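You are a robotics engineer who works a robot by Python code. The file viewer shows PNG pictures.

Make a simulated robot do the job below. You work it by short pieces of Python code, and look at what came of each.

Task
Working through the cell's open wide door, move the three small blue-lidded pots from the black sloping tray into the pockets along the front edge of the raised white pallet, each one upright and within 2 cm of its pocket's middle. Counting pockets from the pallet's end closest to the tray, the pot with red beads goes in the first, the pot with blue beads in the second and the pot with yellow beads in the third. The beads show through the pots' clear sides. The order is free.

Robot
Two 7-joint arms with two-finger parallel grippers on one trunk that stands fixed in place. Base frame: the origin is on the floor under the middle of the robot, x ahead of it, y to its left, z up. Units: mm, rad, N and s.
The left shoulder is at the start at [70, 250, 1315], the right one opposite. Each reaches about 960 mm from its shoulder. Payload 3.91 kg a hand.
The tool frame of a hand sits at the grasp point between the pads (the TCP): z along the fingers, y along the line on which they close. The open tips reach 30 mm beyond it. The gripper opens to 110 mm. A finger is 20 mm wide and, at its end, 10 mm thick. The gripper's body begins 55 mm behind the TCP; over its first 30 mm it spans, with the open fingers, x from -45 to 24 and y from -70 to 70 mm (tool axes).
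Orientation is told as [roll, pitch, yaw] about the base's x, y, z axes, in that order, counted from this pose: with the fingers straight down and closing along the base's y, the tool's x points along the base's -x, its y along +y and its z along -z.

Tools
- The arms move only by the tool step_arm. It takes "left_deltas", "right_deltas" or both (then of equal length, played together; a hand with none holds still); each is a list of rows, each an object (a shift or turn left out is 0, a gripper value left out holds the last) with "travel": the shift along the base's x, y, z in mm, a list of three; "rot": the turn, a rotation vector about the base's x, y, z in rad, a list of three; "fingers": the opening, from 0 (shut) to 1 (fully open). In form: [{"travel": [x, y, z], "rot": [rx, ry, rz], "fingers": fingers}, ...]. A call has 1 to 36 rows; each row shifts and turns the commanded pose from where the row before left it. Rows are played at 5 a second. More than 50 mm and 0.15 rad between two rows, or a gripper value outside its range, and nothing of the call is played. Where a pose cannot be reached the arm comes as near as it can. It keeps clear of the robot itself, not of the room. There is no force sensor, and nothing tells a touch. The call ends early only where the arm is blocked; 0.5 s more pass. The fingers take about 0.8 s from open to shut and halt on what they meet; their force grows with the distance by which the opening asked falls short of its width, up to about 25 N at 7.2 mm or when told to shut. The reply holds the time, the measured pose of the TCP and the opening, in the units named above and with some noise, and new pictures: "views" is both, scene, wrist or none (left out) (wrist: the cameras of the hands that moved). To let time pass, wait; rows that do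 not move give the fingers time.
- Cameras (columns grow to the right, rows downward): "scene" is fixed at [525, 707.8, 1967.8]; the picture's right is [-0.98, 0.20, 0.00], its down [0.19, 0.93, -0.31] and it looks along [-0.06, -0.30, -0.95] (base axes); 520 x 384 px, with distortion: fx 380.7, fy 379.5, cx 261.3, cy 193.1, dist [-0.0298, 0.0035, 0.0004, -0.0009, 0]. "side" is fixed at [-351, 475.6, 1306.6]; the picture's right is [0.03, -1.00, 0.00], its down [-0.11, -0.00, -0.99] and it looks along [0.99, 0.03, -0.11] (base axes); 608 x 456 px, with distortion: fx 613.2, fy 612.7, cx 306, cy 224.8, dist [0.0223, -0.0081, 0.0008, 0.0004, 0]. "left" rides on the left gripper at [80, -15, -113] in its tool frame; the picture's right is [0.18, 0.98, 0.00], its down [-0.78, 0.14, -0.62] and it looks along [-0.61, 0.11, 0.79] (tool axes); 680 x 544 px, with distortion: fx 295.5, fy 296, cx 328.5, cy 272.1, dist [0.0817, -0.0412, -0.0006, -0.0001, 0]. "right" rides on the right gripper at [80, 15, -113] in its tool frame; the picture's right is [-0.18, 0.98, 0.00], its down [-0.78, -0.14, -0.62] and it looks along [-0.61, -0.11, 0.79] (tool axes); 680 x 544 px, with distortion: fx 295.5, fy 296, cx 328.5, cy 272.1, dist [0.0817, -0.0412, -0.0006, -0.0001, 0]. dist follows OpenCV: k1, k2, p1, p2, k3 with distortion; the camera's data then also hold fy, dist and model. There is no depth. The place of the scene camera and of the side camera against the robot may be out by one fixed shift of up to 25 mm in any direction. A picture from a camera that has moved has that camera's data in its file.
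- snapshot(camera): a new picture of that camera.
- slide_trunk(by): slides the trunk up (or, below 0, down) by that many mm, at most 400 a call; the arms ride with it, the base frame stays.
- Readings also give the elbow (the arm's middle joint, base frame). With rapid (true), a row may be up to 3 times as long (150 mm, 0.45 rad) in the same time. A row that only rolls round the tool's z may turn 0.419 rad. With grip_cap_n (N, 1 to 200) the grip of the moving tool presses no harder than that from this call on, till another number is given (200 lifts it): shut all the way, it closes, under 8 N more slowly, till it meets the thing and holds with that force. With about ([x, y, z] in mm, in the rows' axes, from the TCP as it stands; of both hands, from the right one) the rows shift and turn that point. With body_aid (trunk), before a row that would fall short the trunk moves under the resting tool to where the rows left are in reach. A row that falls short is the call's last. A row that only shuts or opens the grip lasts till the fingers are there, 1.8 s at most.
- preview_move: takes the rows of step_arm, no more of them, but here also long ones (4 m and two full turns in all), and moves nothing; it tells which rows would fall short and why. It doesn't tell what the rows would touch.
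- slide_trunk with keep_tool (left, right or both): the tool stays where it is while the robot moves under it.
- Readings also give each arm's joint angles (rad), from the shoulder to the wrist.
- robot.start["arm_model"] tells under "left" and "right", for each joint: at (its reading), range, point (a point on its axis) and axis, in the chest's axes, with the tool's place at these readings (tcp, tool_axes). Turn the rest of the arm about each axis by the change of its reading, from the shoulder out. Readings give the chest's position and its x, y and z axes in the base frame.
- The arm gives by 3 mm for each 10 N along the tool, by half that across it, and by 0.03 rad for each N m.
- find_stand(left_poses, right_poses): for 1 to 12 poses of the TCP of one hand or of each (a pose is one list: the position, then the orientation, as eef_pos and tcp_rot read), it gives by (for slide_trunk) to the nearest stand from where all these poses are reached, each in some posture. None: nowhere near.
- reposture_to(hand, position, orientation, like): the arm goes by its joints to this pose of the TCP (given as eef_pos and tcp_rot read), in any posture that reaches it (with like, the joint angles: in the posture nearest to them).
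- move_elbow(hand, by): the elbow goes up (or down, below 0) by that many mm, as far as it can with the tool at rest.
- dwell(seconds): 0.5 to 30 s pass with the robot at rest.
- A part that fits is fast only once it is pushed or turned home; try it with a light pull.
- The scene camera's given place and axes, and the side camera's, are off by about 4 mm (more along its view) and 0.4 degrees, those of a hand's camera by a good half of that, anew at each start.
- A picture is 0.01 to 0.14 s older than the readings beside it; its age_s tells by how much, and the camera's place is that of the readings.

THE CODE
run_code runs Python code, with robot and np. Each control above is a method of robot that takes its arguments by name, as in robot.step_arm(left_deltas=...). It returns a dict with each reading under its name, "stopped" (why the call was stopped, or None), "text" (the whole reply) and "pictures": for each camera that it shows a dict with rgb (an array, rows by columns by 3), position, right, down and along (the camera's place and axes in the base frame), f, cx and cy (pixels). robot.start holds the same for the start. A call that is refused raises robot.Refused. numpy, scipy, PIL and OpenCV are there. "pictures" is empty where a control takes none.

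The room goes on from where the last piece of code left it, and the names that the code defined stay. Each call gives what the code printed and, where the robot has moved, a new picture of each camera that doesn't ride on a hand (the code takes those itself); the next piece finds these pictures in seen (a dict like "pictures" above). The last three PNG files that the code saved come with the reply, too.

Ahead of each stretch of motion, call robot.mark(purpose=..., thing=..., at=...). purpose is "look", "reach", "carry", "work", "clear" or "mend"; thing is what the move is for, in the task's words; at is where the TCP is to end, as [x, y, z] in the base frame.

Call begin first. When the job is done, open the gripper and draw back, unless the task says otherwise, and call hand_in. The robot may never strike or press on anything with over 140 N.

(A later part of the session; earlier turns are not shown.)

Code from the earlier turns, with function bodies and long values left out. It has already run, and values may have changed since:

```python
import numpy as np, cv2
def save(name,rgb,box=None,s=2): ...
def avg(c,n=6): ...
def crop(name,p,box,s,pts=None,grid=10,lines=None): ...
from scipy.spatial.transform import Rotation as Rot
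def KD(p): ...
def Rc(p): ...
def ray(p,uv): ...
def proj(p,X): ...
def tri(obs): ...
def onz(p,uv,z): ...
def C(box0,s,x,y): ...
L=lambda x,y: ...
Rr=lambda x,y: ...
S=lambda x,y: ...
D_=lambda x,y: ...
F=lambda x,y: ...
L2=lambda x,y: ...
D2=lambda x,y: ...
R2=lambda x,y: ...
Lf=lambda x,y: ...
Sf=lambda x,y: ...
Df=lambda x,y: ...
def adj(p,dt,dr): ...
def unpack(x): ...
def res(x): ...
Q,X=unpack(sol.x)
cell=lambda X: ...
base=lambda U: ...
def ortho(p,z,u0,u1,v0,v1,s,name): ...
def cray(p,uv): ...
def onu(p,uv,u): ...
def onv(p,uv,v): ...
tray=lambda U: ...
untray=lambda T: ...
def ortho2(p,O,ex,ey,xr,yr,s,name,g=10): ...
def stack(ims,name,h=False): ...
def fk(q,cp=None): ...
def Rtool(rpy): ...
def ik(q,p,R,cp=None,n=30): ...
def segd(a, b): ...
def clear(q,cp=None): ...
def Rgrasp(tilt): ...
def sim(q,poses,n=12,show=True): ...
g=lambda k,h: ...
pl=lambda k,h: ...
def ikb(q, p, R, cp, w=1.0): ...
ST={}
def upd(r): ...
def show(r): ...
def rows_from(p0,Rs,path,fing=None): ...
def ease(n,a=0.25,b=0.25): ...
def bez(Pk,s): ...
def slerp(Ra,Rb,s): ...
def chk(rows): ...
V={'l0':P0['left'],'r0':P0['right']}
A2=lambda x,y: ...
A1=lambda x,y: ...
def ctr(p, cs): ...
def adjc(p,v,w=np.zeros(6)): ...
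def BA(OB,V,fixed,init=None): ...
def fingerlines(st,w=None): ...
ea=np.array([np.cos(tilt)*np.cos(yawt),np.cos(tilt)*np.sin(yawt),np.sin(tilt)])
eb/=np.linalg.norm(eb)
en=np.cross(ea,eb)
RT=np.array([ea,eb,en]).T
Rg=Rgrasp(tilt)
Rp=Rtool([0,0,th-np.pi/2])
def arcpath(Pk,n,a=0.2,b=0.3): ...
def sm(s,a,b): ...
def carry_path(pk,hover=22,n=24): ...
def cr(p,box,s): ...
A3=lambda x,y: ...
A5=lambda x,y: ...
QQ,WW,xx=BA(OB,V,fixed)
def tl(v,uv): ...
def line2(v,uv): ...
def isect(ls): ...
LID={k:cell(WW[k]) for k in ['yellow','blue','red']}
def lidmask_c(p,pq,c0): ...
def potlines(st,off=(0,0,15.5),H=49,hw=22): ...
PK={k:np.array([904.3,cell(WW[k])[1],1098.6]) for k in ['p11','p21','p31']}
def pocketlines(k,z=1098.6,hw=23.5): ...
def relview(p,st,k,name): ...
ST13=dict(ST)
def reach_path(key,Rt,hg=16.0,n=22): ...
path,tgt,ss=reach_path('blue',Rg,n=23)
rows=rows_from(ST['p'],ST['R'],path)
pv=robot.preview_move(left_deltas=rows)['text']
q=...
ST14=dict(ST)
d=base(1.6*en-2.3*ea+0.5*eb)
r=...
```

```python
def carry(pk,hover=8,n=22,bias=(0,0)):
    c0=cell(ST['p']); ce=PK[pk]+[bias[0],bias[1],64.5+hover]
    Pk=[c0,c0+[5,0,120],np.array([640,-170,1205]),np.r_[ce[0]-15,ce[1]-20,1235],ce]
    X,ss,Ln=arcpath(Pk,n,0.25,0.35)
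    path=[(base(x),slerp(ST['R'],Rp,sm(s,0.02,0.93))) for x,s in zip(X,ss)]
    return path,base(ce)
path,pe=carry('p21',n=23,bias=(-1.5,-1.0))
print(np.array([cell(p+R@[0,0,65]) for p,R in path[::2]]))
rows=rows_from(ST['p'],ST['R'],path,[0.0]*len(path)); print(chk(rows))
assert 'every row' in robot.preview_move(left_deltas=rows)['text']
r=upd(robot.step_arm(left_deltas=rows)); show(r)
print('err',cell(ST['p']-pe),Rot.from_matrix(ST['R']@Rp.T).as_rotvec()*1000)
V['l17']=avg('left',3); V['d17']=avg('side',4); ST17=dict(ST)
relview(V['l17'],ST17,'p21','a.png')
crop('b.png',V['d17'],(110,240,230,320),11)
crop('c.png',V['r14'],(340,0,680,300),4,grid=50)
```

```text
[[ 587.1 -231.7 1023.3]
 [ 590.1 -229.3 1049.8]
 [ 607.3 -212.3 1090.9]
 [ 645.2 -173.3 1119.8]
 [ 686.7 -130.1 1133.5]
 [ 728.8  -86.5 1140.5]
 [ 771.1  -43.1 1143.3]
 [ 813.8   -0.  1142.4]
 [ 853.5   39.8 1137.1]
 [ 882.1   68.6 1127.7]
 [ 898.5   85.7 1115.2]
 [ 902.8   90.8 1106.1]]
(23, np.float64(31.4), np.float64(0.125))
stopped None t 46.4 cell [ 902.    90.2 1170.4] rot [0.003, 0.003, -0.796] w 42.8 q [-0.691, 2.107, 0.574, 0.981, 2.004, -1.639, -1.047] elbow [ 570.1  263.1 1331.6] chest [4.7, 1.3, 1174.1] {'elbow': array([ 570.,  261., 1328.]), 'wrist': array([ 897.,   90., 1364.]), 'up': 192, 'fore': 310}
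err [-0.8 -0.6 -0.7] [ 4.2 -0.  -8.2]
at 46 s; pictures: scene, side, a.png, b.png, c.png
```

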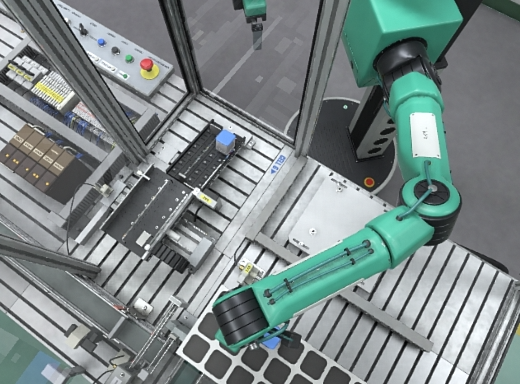

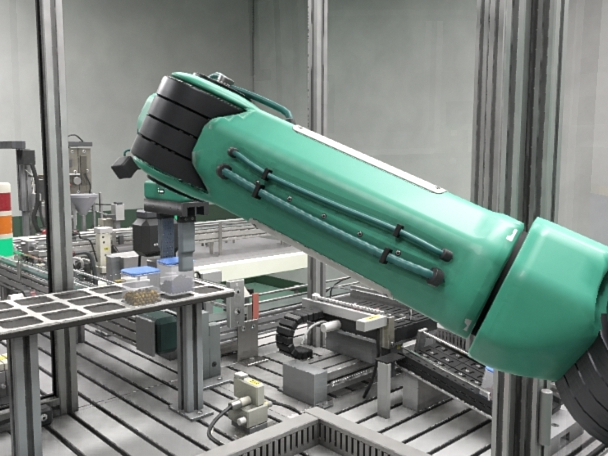

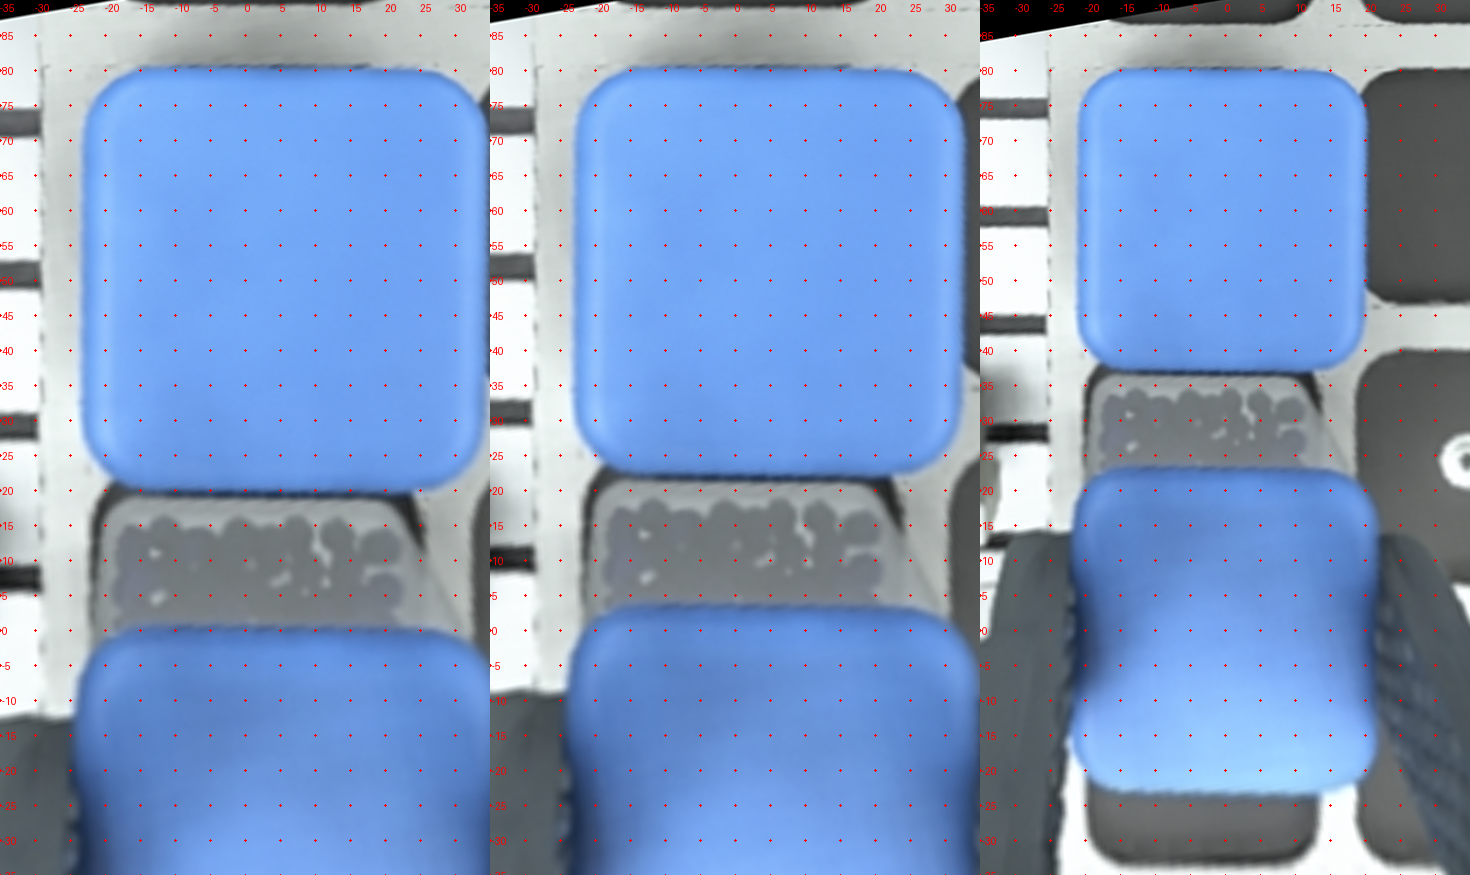

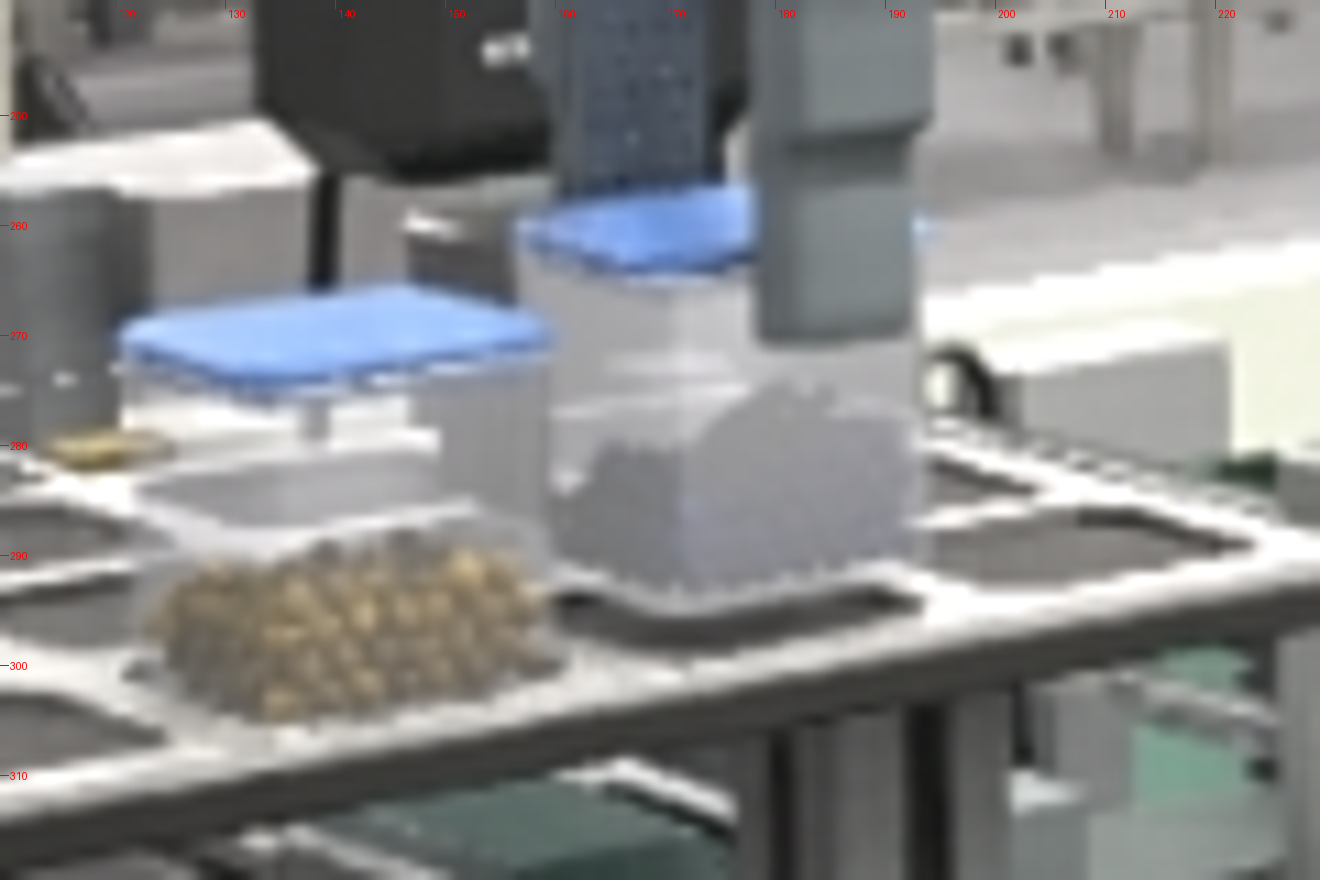

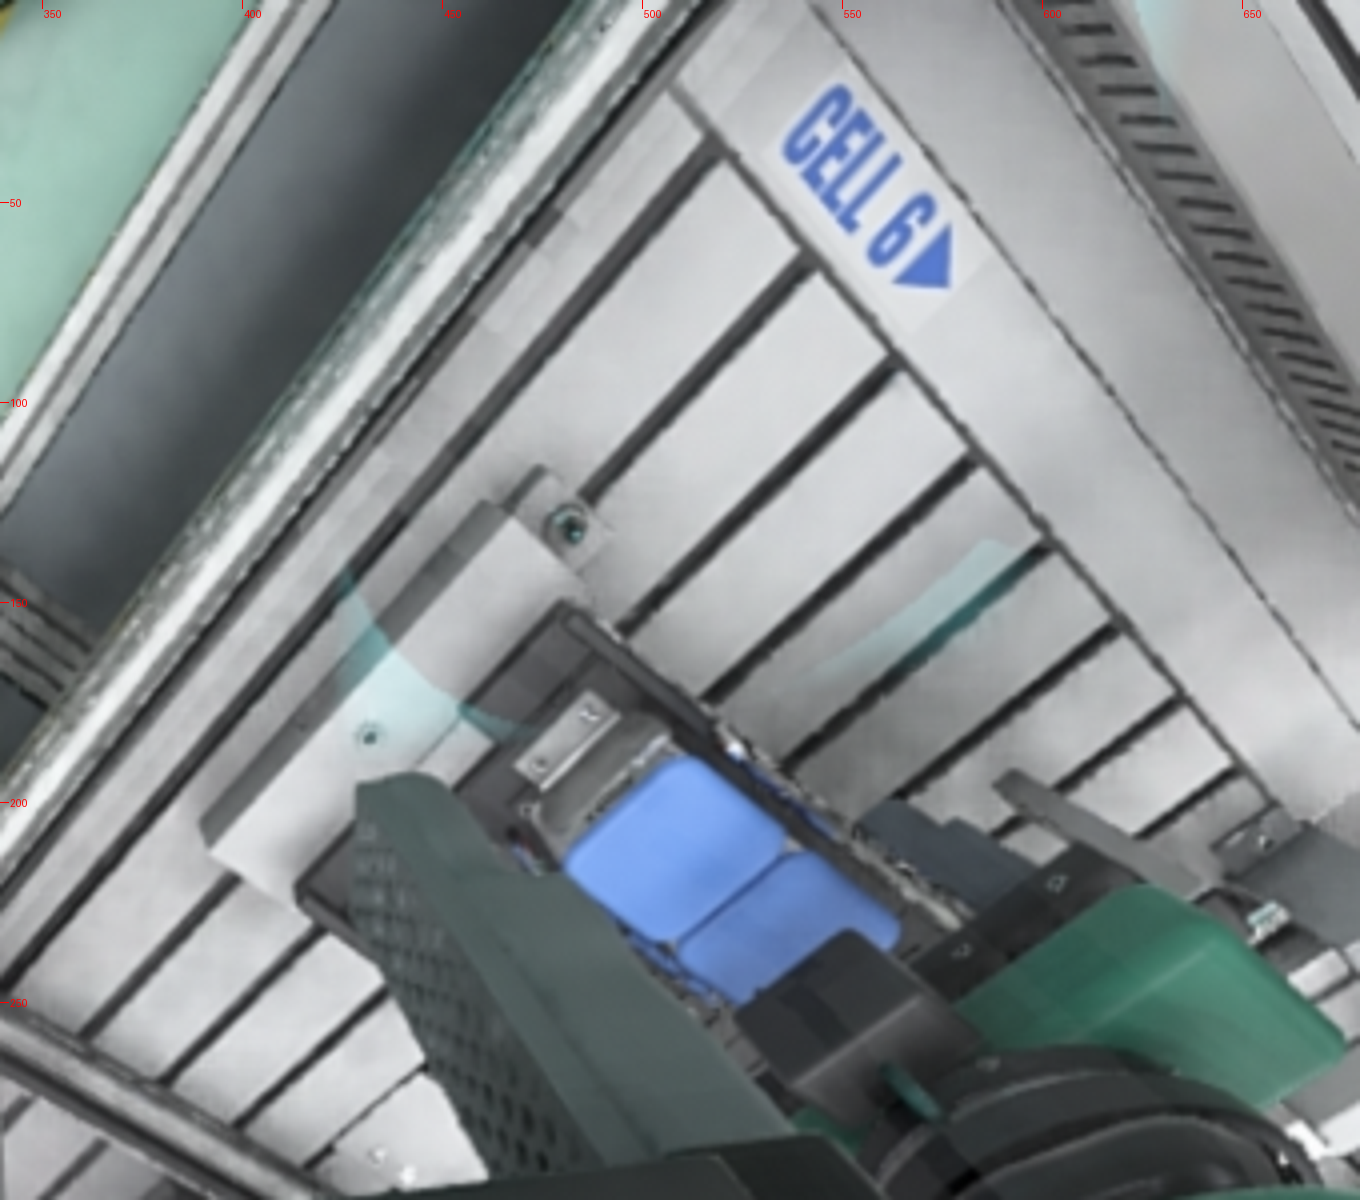

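```python
d=base([1.5,1.7,0])
r=upd(robot.step_arm(left_deltas=[{'travel':(d+[0,0,-3]).tolist(),'rot':[0,0,0.007]},{'travel':[0,0,-3.5]},{'travel':[0,0,-3]}])); show(r)
V['l18']=avg('left',3); V['d18']=avg('side',4); ST18=dict(ST)
relview(V['l18'],ST18,'p21','a.png')
crop('b.png',V['d18'],(110,240,230,320),11)
```

```text
stopped None t 47.3 cell [ 903.4   92.  1162.9] rot [0.004, 0.008, -0.791] w 42.8 q [-0.702, 2.101, 0.572, 0.984, 2.002, -1.627, -1.042] elbow [ 568.9  267.7 1325.9] chest [4.4, 0.8, 1174.3] {'elbow': array([ 571.,  262., 1325.]), 'wrist': array([ 898.,   91., 1356.]), 'up': 192, 'fore': 310}
at 47 s; pictures: scene, side, a.png, b.png
```

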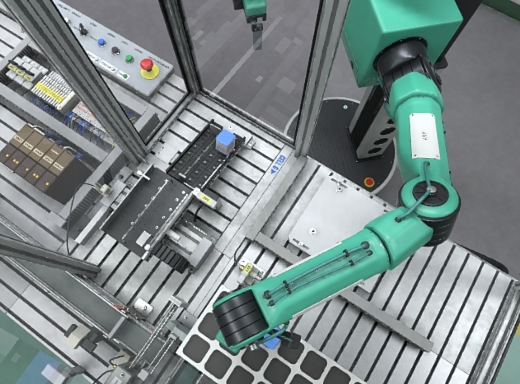

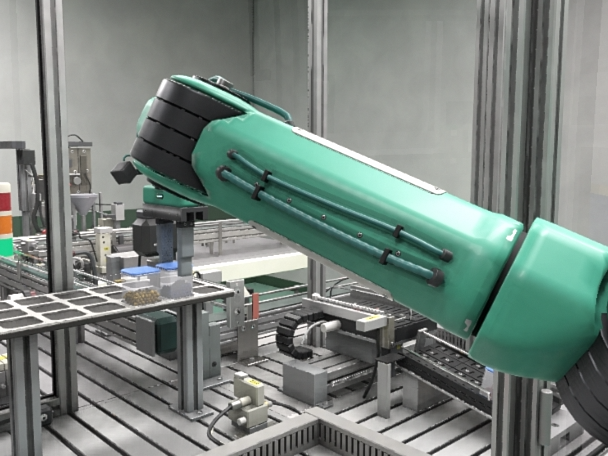

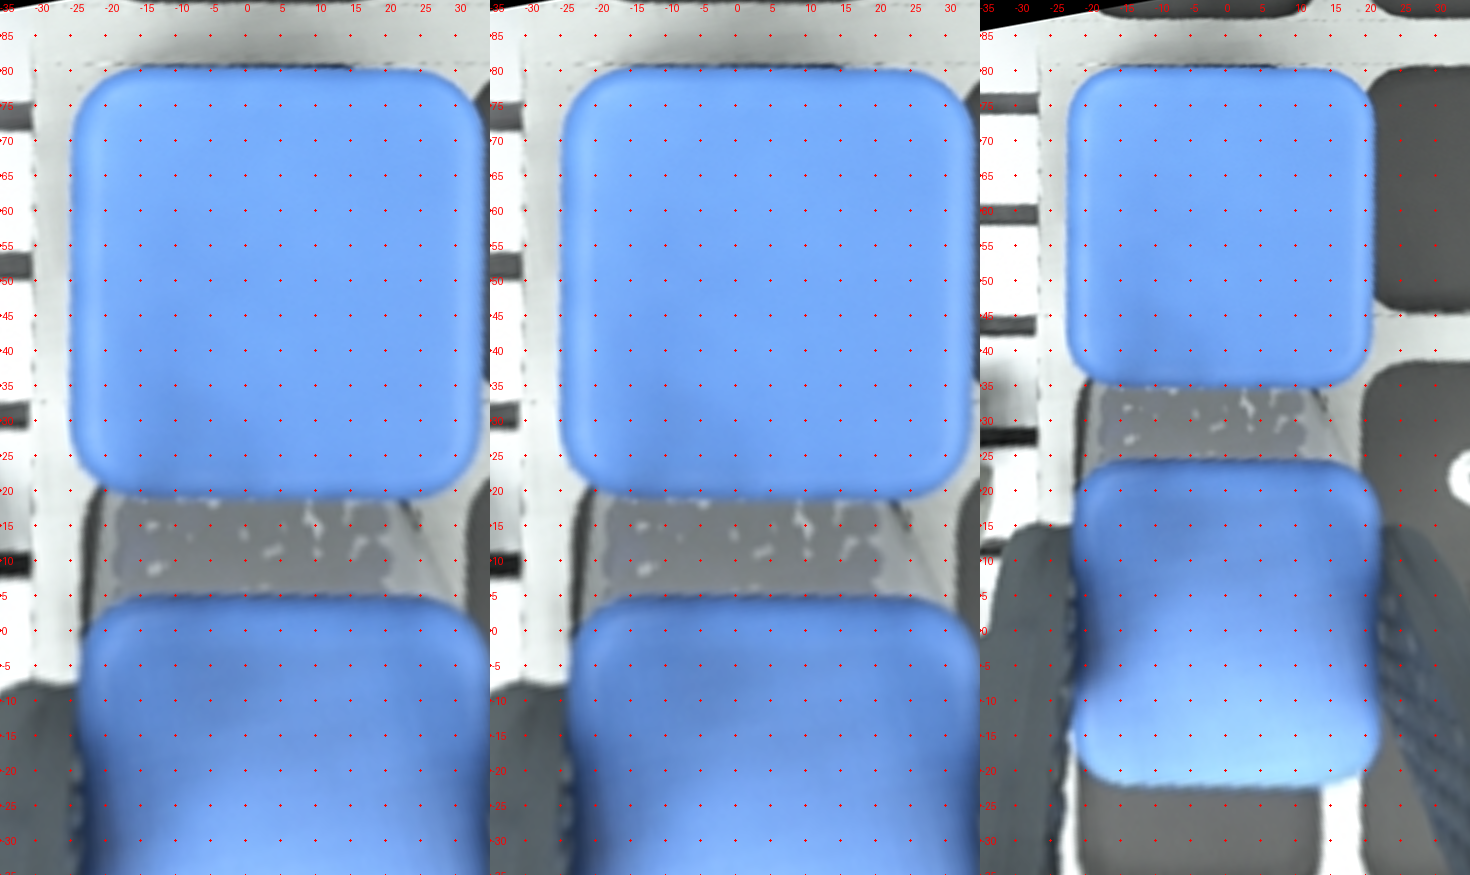

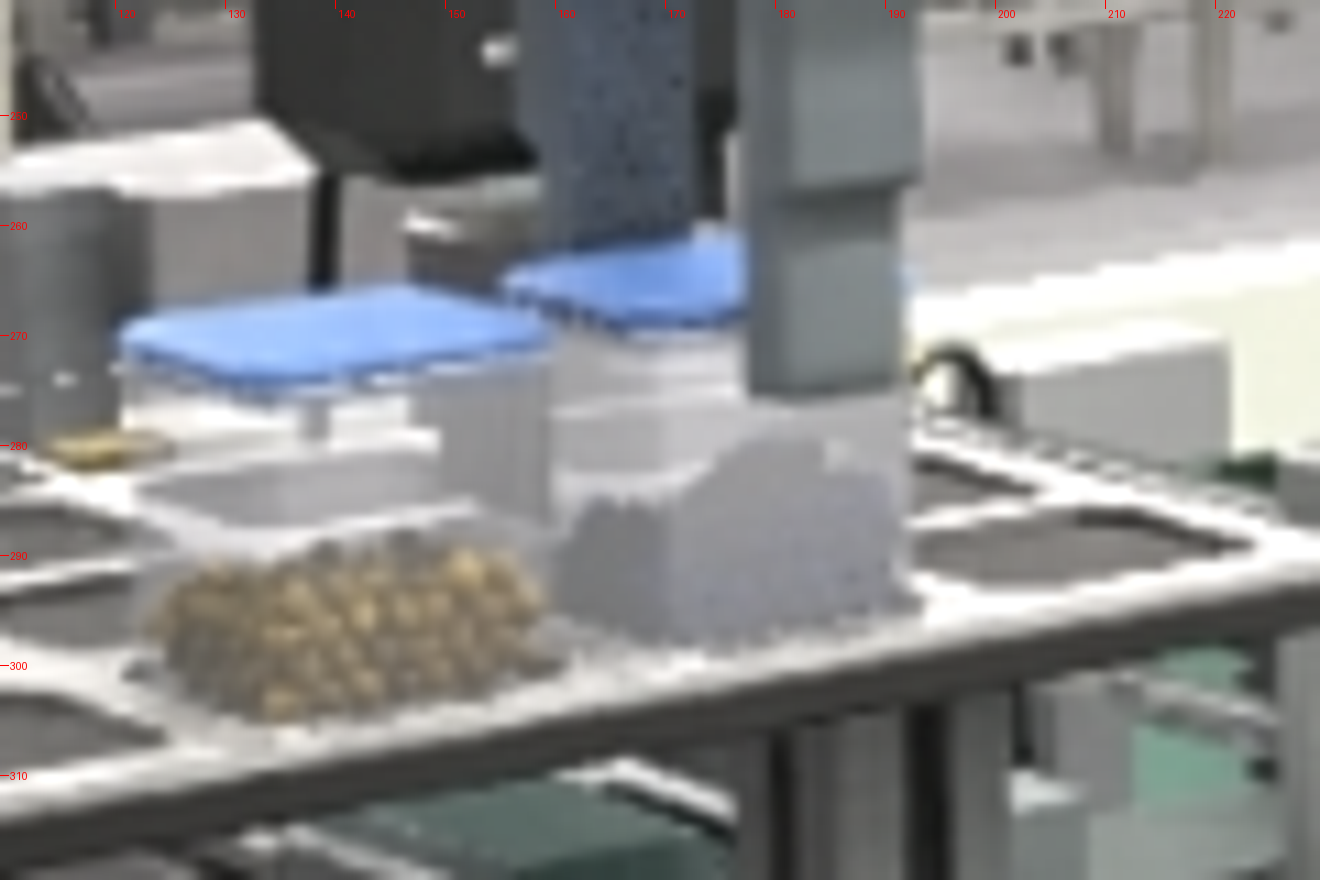

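```python
robot.mark(purpose='clear',thing='pot with blue beads',at=(ST['p']+[0,0,35]).tolist())
r=upd(robot.step_arm(left_deltas=[{'fingers':0.62},{'travel':[0,0,8]},{'travel':[0,0,15]},{'travel':[0,0,12]}])); show(r)
V['l19']=avg('left',3); V['d19']=avg('side',4); V['r19']=avg('right',3); ST19=dict(ST)
stack([cr(V['d18'],(115,250,200,315),8),cr(V['d19'],(115,250,200,315),8)],'c.png',h=True)
stack([cr(V['r13'],(440,110,640,310),4),cr(V['r19'],(440,110,640,310),4)],'b.png',h=True)
def reach_path(key,Rt,hg=16.0,n=22,da=0):
    c0=cell(ST['p']); ce=LID[key]+en*hg+ea*da
    Pk=[c0,c0+[-10,-15,25],np.array([690,-140,1175]),ce+[25,0,150],ce+[0,0,120],ce]
    X,ss,Ln=arcpath(Pk,n,0.2,0.35)
    return [(base(x),slerp(ST['R'],Rt,sm(s,0.02,0.86))) for x,s in zip(X,ss)],base(ce),ss
path,tgt,ss=reach_path('red',Rg,hg=17.5,n=24,da=-1)
rows=rows_from(ST['p'],ST['R'],path); print(chk(rows)); pv=robot.preview_move(left_deltas=rows)['text']; print(pv)
q=ST['q']
for p,R in path[1::2]:
    q,e=ikb(q,p,R,ST['cp'],0.03); print(cell(p+R@[0,0,30]),round(e,1),np.round(q[:2],2).tolist(),clear(q,ST['cp']))
```

```text
stopped None t 48.9 cell [ 905.2   91.8 1196.7] rot [0.008, -0.002, -0.788] w 67.7 q [-0.681, 2.135, 0.585, 0.929, 2.014, -1.679, -1.065] elbow [ 570.2  255.6 1337.9] chest [4.8, 1.3, 1174.1] {'elbow': array([ 569.,  254., 1337.]), 'wrist': array([ 898.,   91., 1390.]), 'up': 190, 'fore': 302}
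(24, np.float64(32.5), np.float64(0.126))
every row is in reach
[ 893.1   77.6 1172.3] 0.0 [-0.68, 2.14] {'elbow': array([ 568.,  252., 1341.]), 'wrist': array([ 891.,   78., 1392.]), 'up': 190, 'fore': 300}
[ 861.    43.8 1172.5] 0.0 [-0.62, 2.13] {'elbow': array([ 562.,  261., 1346.]), 'wrist': array([ 857.,   42., 1392.]), 'up': 193, 'fore': 300}
[ 815.9   -1.6 1168. ] 0.0 [-0.58, 2.14] {'elbow': array([ 557.,  264., 1353.]), 'wrist': array([ 806.,   -7., 1388.]), 'up': 194, 'fore': 282}
[ 770.1  -45.9 1161.4] 0.0 [-0.58, 2.16] {'elbow': array([ 555.,  258., 1361.]), 'wrist': array([ 754.,  -54., 1381.]), 'up': 192, 'fore': 251}
[ 723.7  -89.3 1153.2] 0.0 [-0.6, 2.21] {'elbow': array([ 555.,  242., 1371.]), 'wrist': array([ 700.,  -99., 1372.]), 'up': 188, 'fore': 214}
[ 676.4 -131.6 1143.1] 0.0 [-0.63, 2.27] {'elbow': array([ 555.,  218., 1383.]), 'wrist': array([ 644., -141., 1361.]), 'up': 181, 'fore': 176}
[ 628.3 -172.1 1129.3] 0.0 [-0.67, 2.35] {'elbow': array([ 556.,  187., 1394.]), 'wrist': array([ 589., -179., 1346.]), 'up': 170, 'fore': 142}
[ 580.3 -208.6 1106.3] 0.0 [-0.72, 2.43] {'elbow': array([ 555.,  149., 1401.]), 'wrist': array([ 536., -212., 1322.]), 'up': 153, 'fore': 112}
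[ 547.  -229.6 1065.6] 0.0 [-0.79, 2.5] {'elbow': array([ 559.,  116., 1396.]), 'wrist': array([ 500., -231., 1281.]), 'up': 136, 'fore': 88}
[ 537.7 -233.6 1024.6] 0.0 [-0.86, 2.52] {'elbow': array([ 566.,   98., 1383.]), 'wrist': array([ 491., -235., 1240.]), 'up': 125, 'fore': 79}
[ 536.2 -233.9  997.7] 0.0 [-0.9, 2.53] {'elbow': array([ 572.,   89., 1373.]), 'wrist': array([ 489., -235., 1213.]), 'up': 119, 'fore': 77}
[ 536.1 -233.9  986.3] 0.0 [-0.92, 2.53] {'elbow': array([ 574.,   85., 1367.]), 'wrist': array([ 489., -235., 1201.]), 'up': 117, 'fore': 77}
at 49 s; pictures: scene, side, c.png, b.png
```

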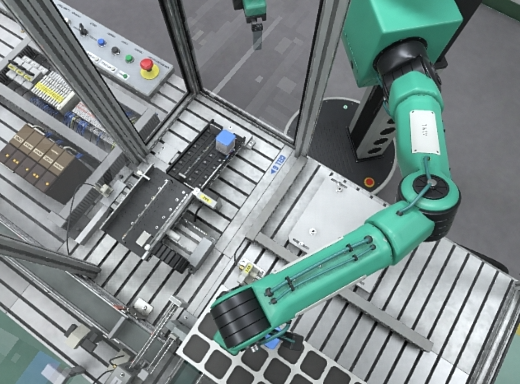

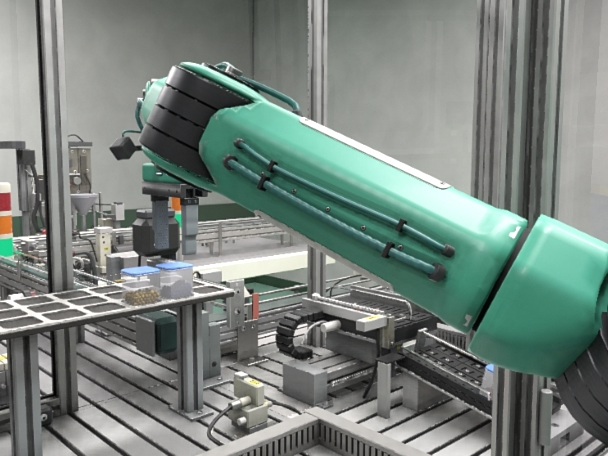

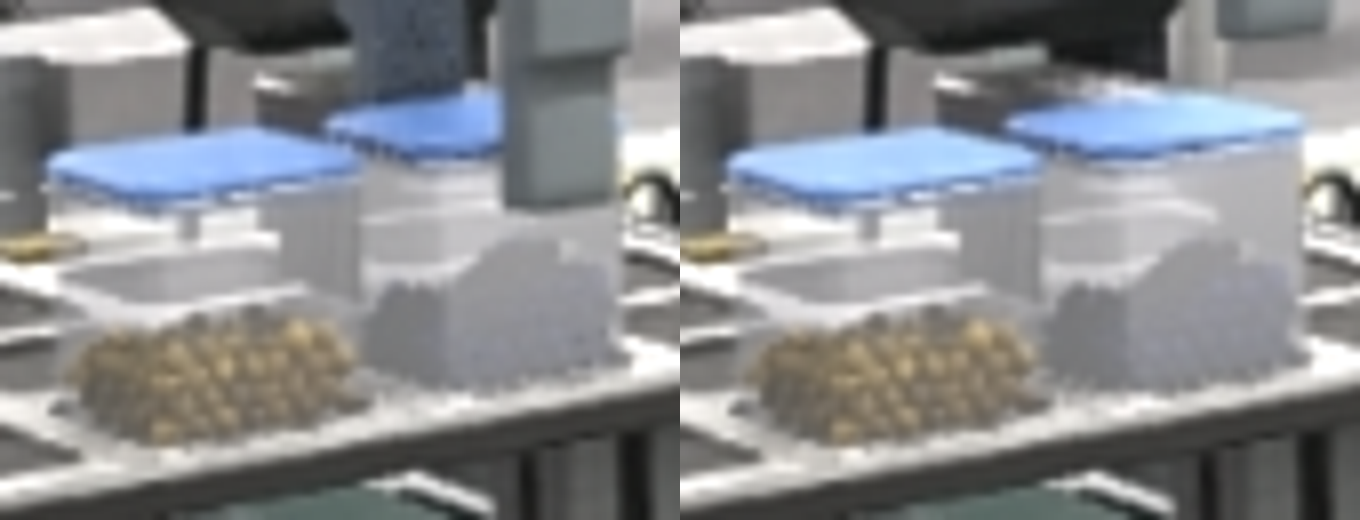

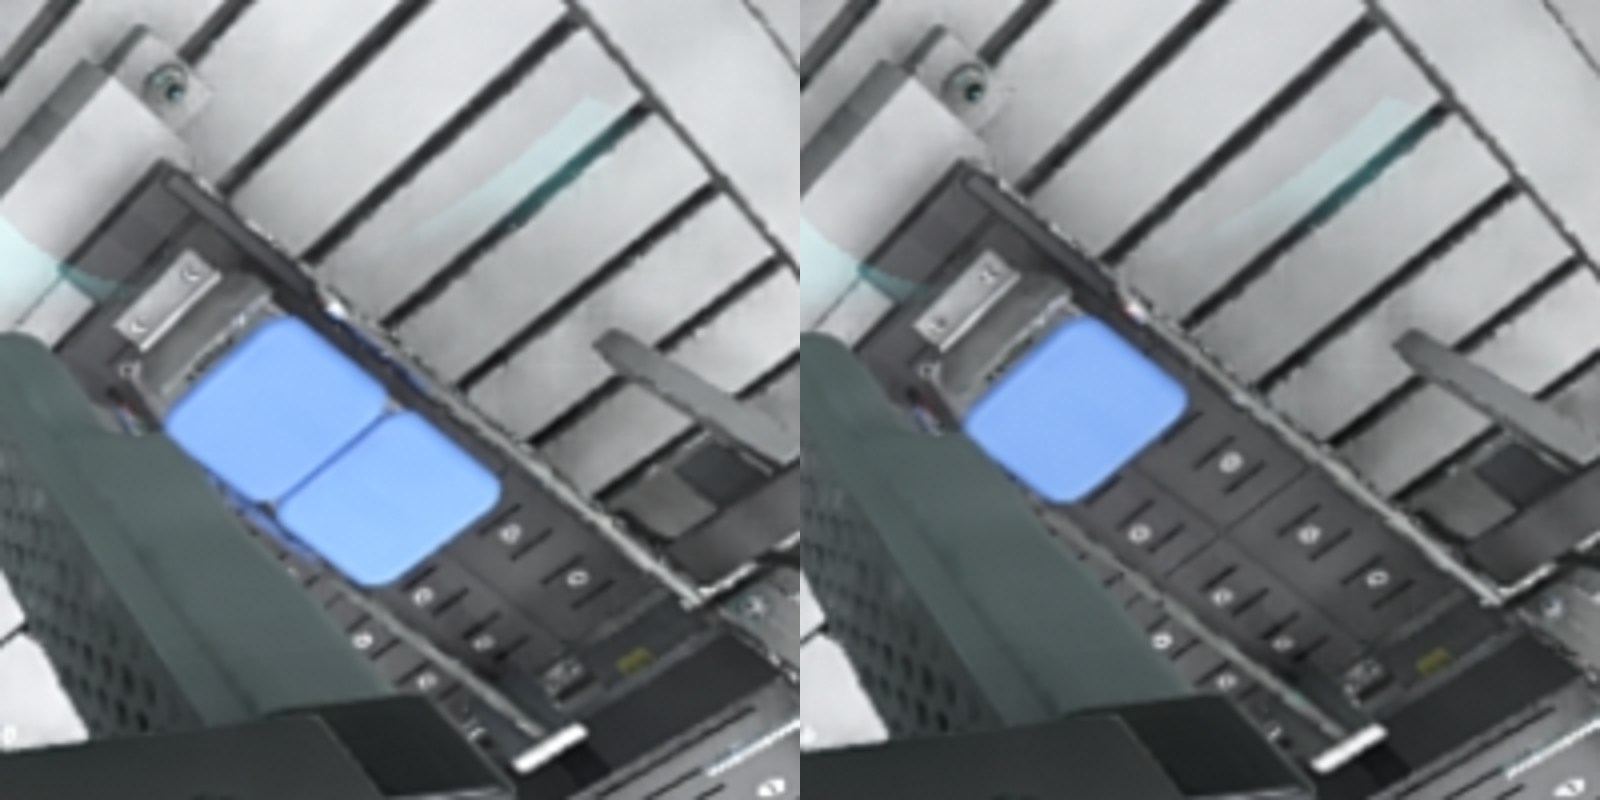

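```python
path,tgt,ss=reach_path('red',Rg,hg=17.5,n=24,da=0)
rows=rows_from(ST['p'],ST['R'],path); print(chk(rows))
assert 'every row' in robot.preview_move(left_deltas=rows)['text']
robot.mark(purpose='reach',thing='pot with red beads',at=tgt.tolist())
r=upd(robot.step_arm(left_deltas=rows)); show(r)
print('tcp-lid tray axes',(cell(ST['p'])-LID['red'])@RT,Rot.from_matrix(ST['R']@Rg.T).as_rotvec()*1000)
V['l20']=avg('left',3); V['r20']=avg('right',3); ST20=dict(ST)
stack([cr(V['l15'],(220,130,440,310),3.3),cr(V['l20'],(220,130,440,310),3.3)],'a.png',h=True)
crop('b.png',V['r20'],(420,120,680,330),5,grid=50)
```

```text
(24, np.float64(32.5), np.float64(0.126))
stopped None t 54.6 cell [ 531.  -235.4 1017.4] rot [-0.002, 0.218, -2.323] w 67.7 q [-0.939, 2.519, 0.864, 2.016, 1.716, -1.203, -1.11] elbow [ 578.7   90.3 1362.3] chest [3.7, 0.8, 1174.4] {'elbow': array([ 577.,   88., 1361.]), 'wrist': array([ 484., -234., 1204.]), 'up': 119, 'fore': 72}
tcp-lid tray axes [ 0.6 -1.3 19. ] [ 3.8 -0.9  6.3]
at 55 s; pictures: scene, side, a.png, b.png
```

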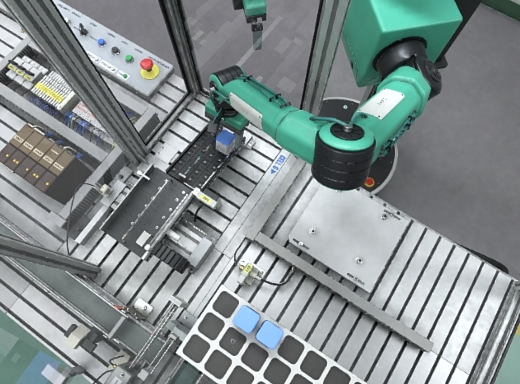

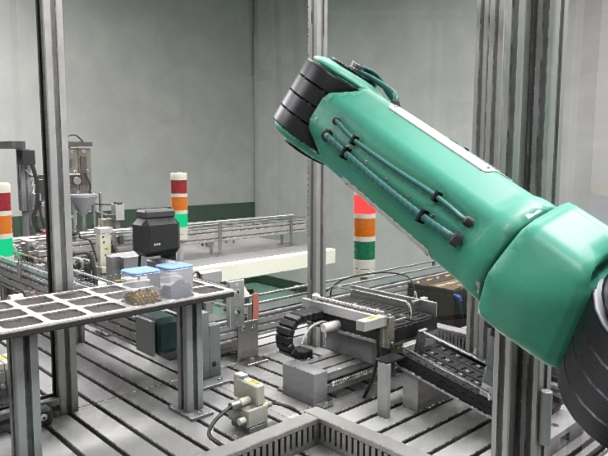

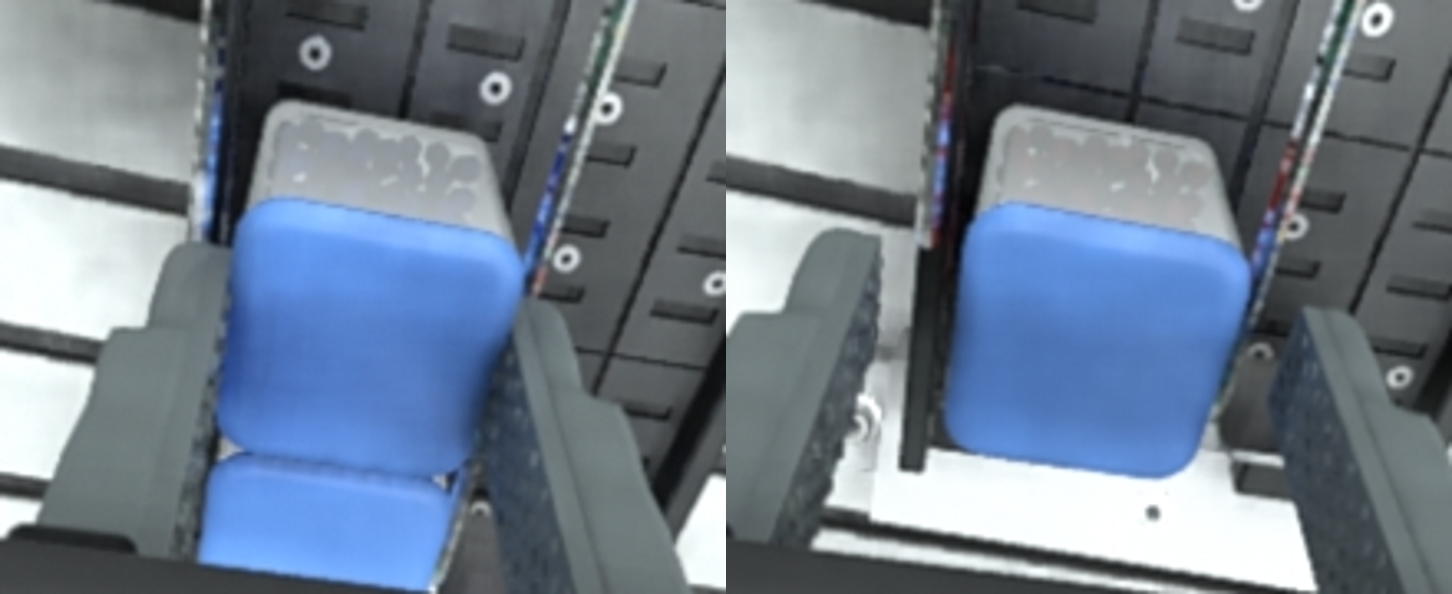

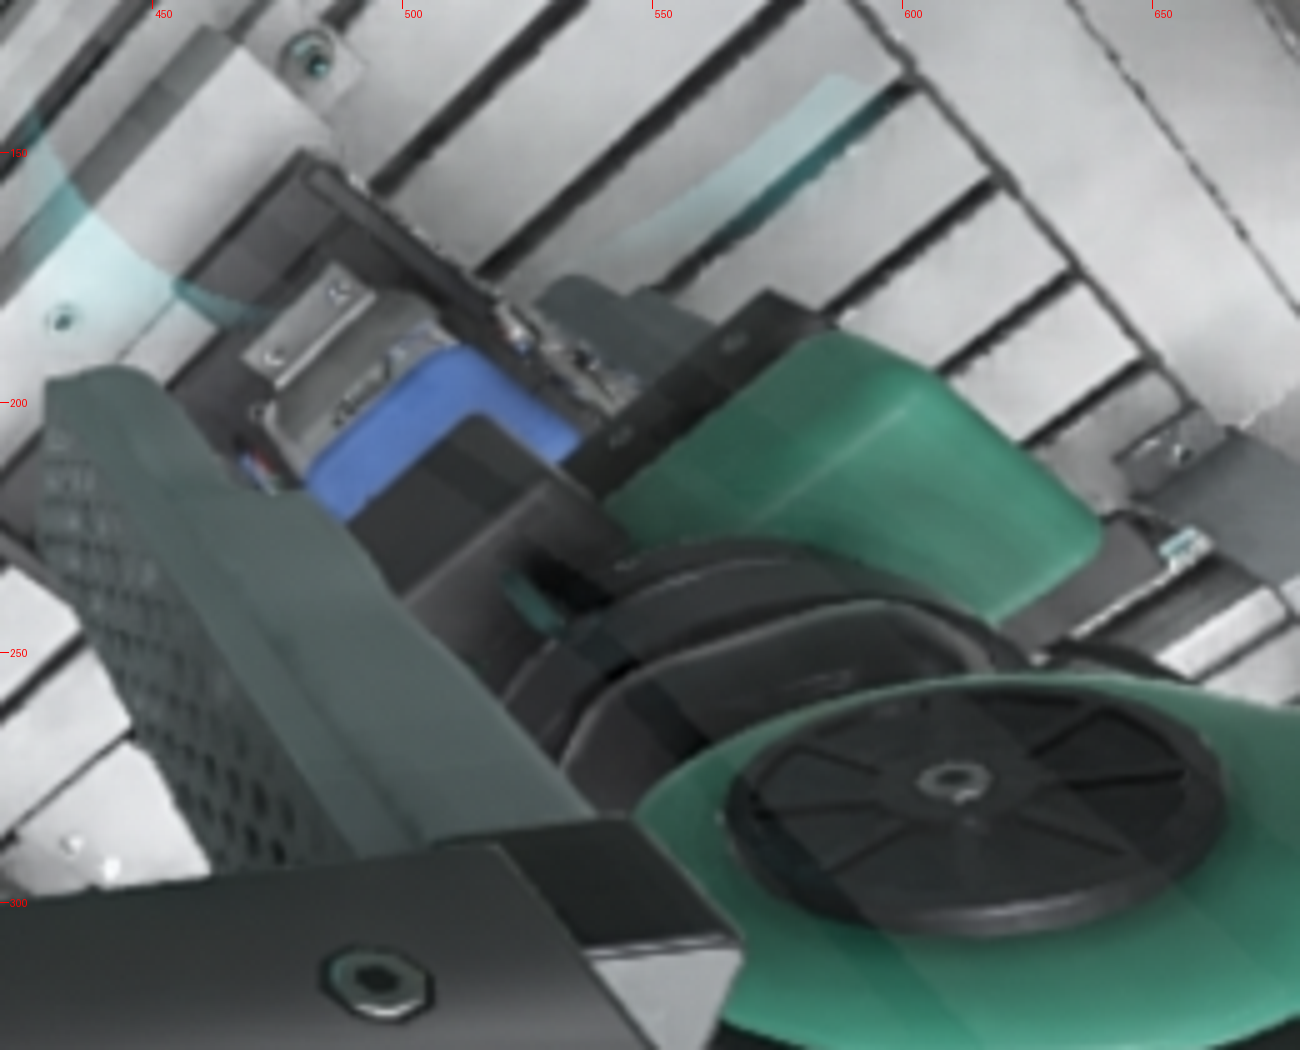

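```python
d=base(-2.5*en-0.6*ea+0.3*eb)
r=upd(robot.step_arm(left_deltas=[{'travel':d.tolist()},{'fingers':0.0}])); show(r)
V['l21']=avg('left',2); ST21=dict(ST)
print('tcp-lid tray axes',(cell(ST['p'])-LID['red'])@RT)
if 41<ST['w']<45:
    robot.mark(purpose='carry',thing='pot with red beads',at=base(PK['p11']+[0,0,63]).tolist())
    r=upd(robot.step_arm(left_deltas=[{'travel':base([u,0,z]).tolist(),'fingers':0.0} for u,z in ((0,4),(0,9),(1,15),(2,17),(2,12))])); show(r)
    V['l22']=avg('left',2); ST22=dict(ST)
    stack([cr(V['l21'],(240,140,420,310),4),cr(V['l22'],(240,140,420,310),4)],'a.png',h=True)
```

```text
stopped None t 55.8 cell [ 531.4 -234.8 1014.9] rot [0.0, 0.214, -2.322] w 43.2 q [-0.941, 2.517, 0.862, 2.016, 1.712, -1.197, -1.112] elbow [ 579.9   92.  1361. ] chest [3.4, 0.6, 1174.4] {'elbow': array([ 577.,   89., 1361.]), 'wrist': array([ 484., -233., 1202.]), 'up': 120, 'fore': 72}
tcp-lid tray axes [ 0.5 -0.8 16.5]
stopped None t 57.2 cell [ 535.4 -233.9 1070.4] rot [0.0, 0.214, -2.323] w 43.2 q [-0.864, 2.492, 0.915, 1.984, 1.812, -1.286, -1.189] elbow [ 571.3  105.2 1381. ] chest [3.6, 0.9, 1174.9] {'elbow': array([ 569.,  108., 1379.]), 'wrist': array([ 490., -233., 1259.]), 'up': 131, 'fore': 78}
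at 57 s; pictures: scene, side, a.png
```

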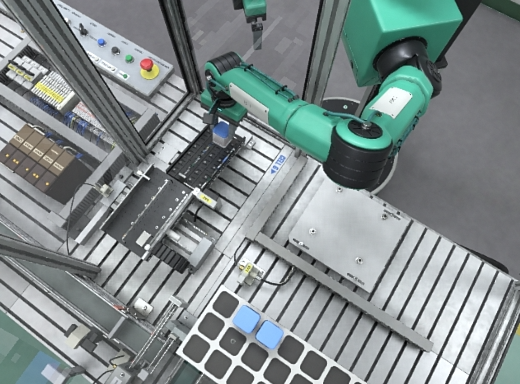

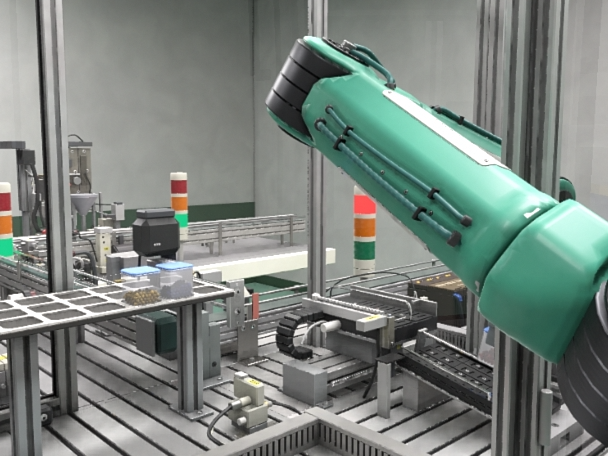

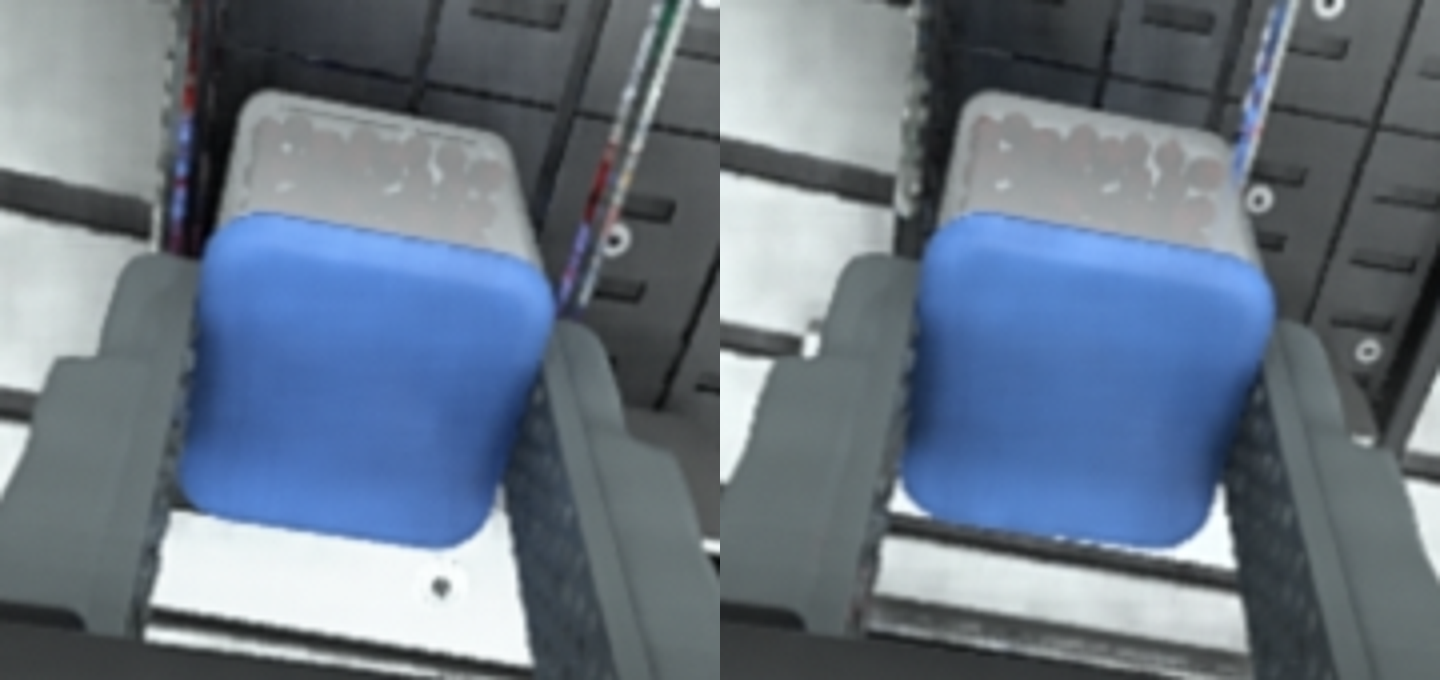

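```python
def carry(pk,hover=8,n=22,bias=(0,0)):
    c0=cell(ST['p']); ce=PK[pk]+[bias[0],bias[1],64.5+hover]
    Pk=[c0,c0+[15,0,130],np.array([620,-180,1215]),np.r_[ce[0]-15,ce[1]-15,1235],ce]
    X,ss,Ln=arcpath(Pk,n,0.25,0.35)
    path=[(base(x),slerp(ST['R'],Rp,sm(s,0.04,0.93))) for x,s in zip(X,ss)]
    return path,base(ce)
path,pe=carry('p11',n=23,bias=(-0.5,1.0))
print(np.array([cell(p+R@[0,0,65]) for p,R in path[::2]]))
rows=rows_from(ST['p'],ST['R'],path,[0.0]*len(path)); print(chk(rows))
assert 'every row' in robot.preview_move(left_deltas=rows)['text']
r=upd(robot.step_arm(left_deltas=rows)); show(r)
print('err',cell(ST['p']-pe),Rot.from_matrix(ST['R']@Rp.T).as_rotvec()*1000)
V['l23']=avg('left',3); V['d23']=avg('side',4); ST23=dict(ST)
relview(V['l23'],ST23,'p11','a.png')
crop('b.png',V['d23'],(115,235,240,315),11)
```

```text
[[ 549.9 -233.4 1012.1]
 [ 554.7 -231.8 1038.5]
 [ 573.1 -219.9 1081.4]
 [ 613.7 -189.5 1116.4]
 [ 660.2 -153.1 1133.9]
 [ 707.7 -115.7 1142.6]
 [ 755.5  -78.3 1146. ]
 [ 803.7  -41.2 1144.9]
 [ 848.6   -6.9 1138.9]
 [ 880.7   17.8 1128.7]
 [ 899.1   32.4 1115.5]
 [ 903.8   36.5 1106.1]]
(23, np.float64(31.5), np.float64(0.128))
stopped None t 62.7 cell [ 904.4   36.5 1171. ] rot [-0.005, 0.006, -0.794] w 43.2 q [-0.805, 2.178, 0.682, 0.939, 2.021, -1.646, -0.99] elbow [ 581.4  225.5 1328.7] chest [5.2, 2.6, 1175.1] {'elbow': array([ 583.,  226., 1330.]), 'wrist': array([ 900.,   37., 1365.]), 'up': 181, 'fore': 285}
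err [ 0.6 -0.  -0.1] [ 0.7  7.8 -6.2]
at 63 s; pictures: scene, side, a.png, b.png
```

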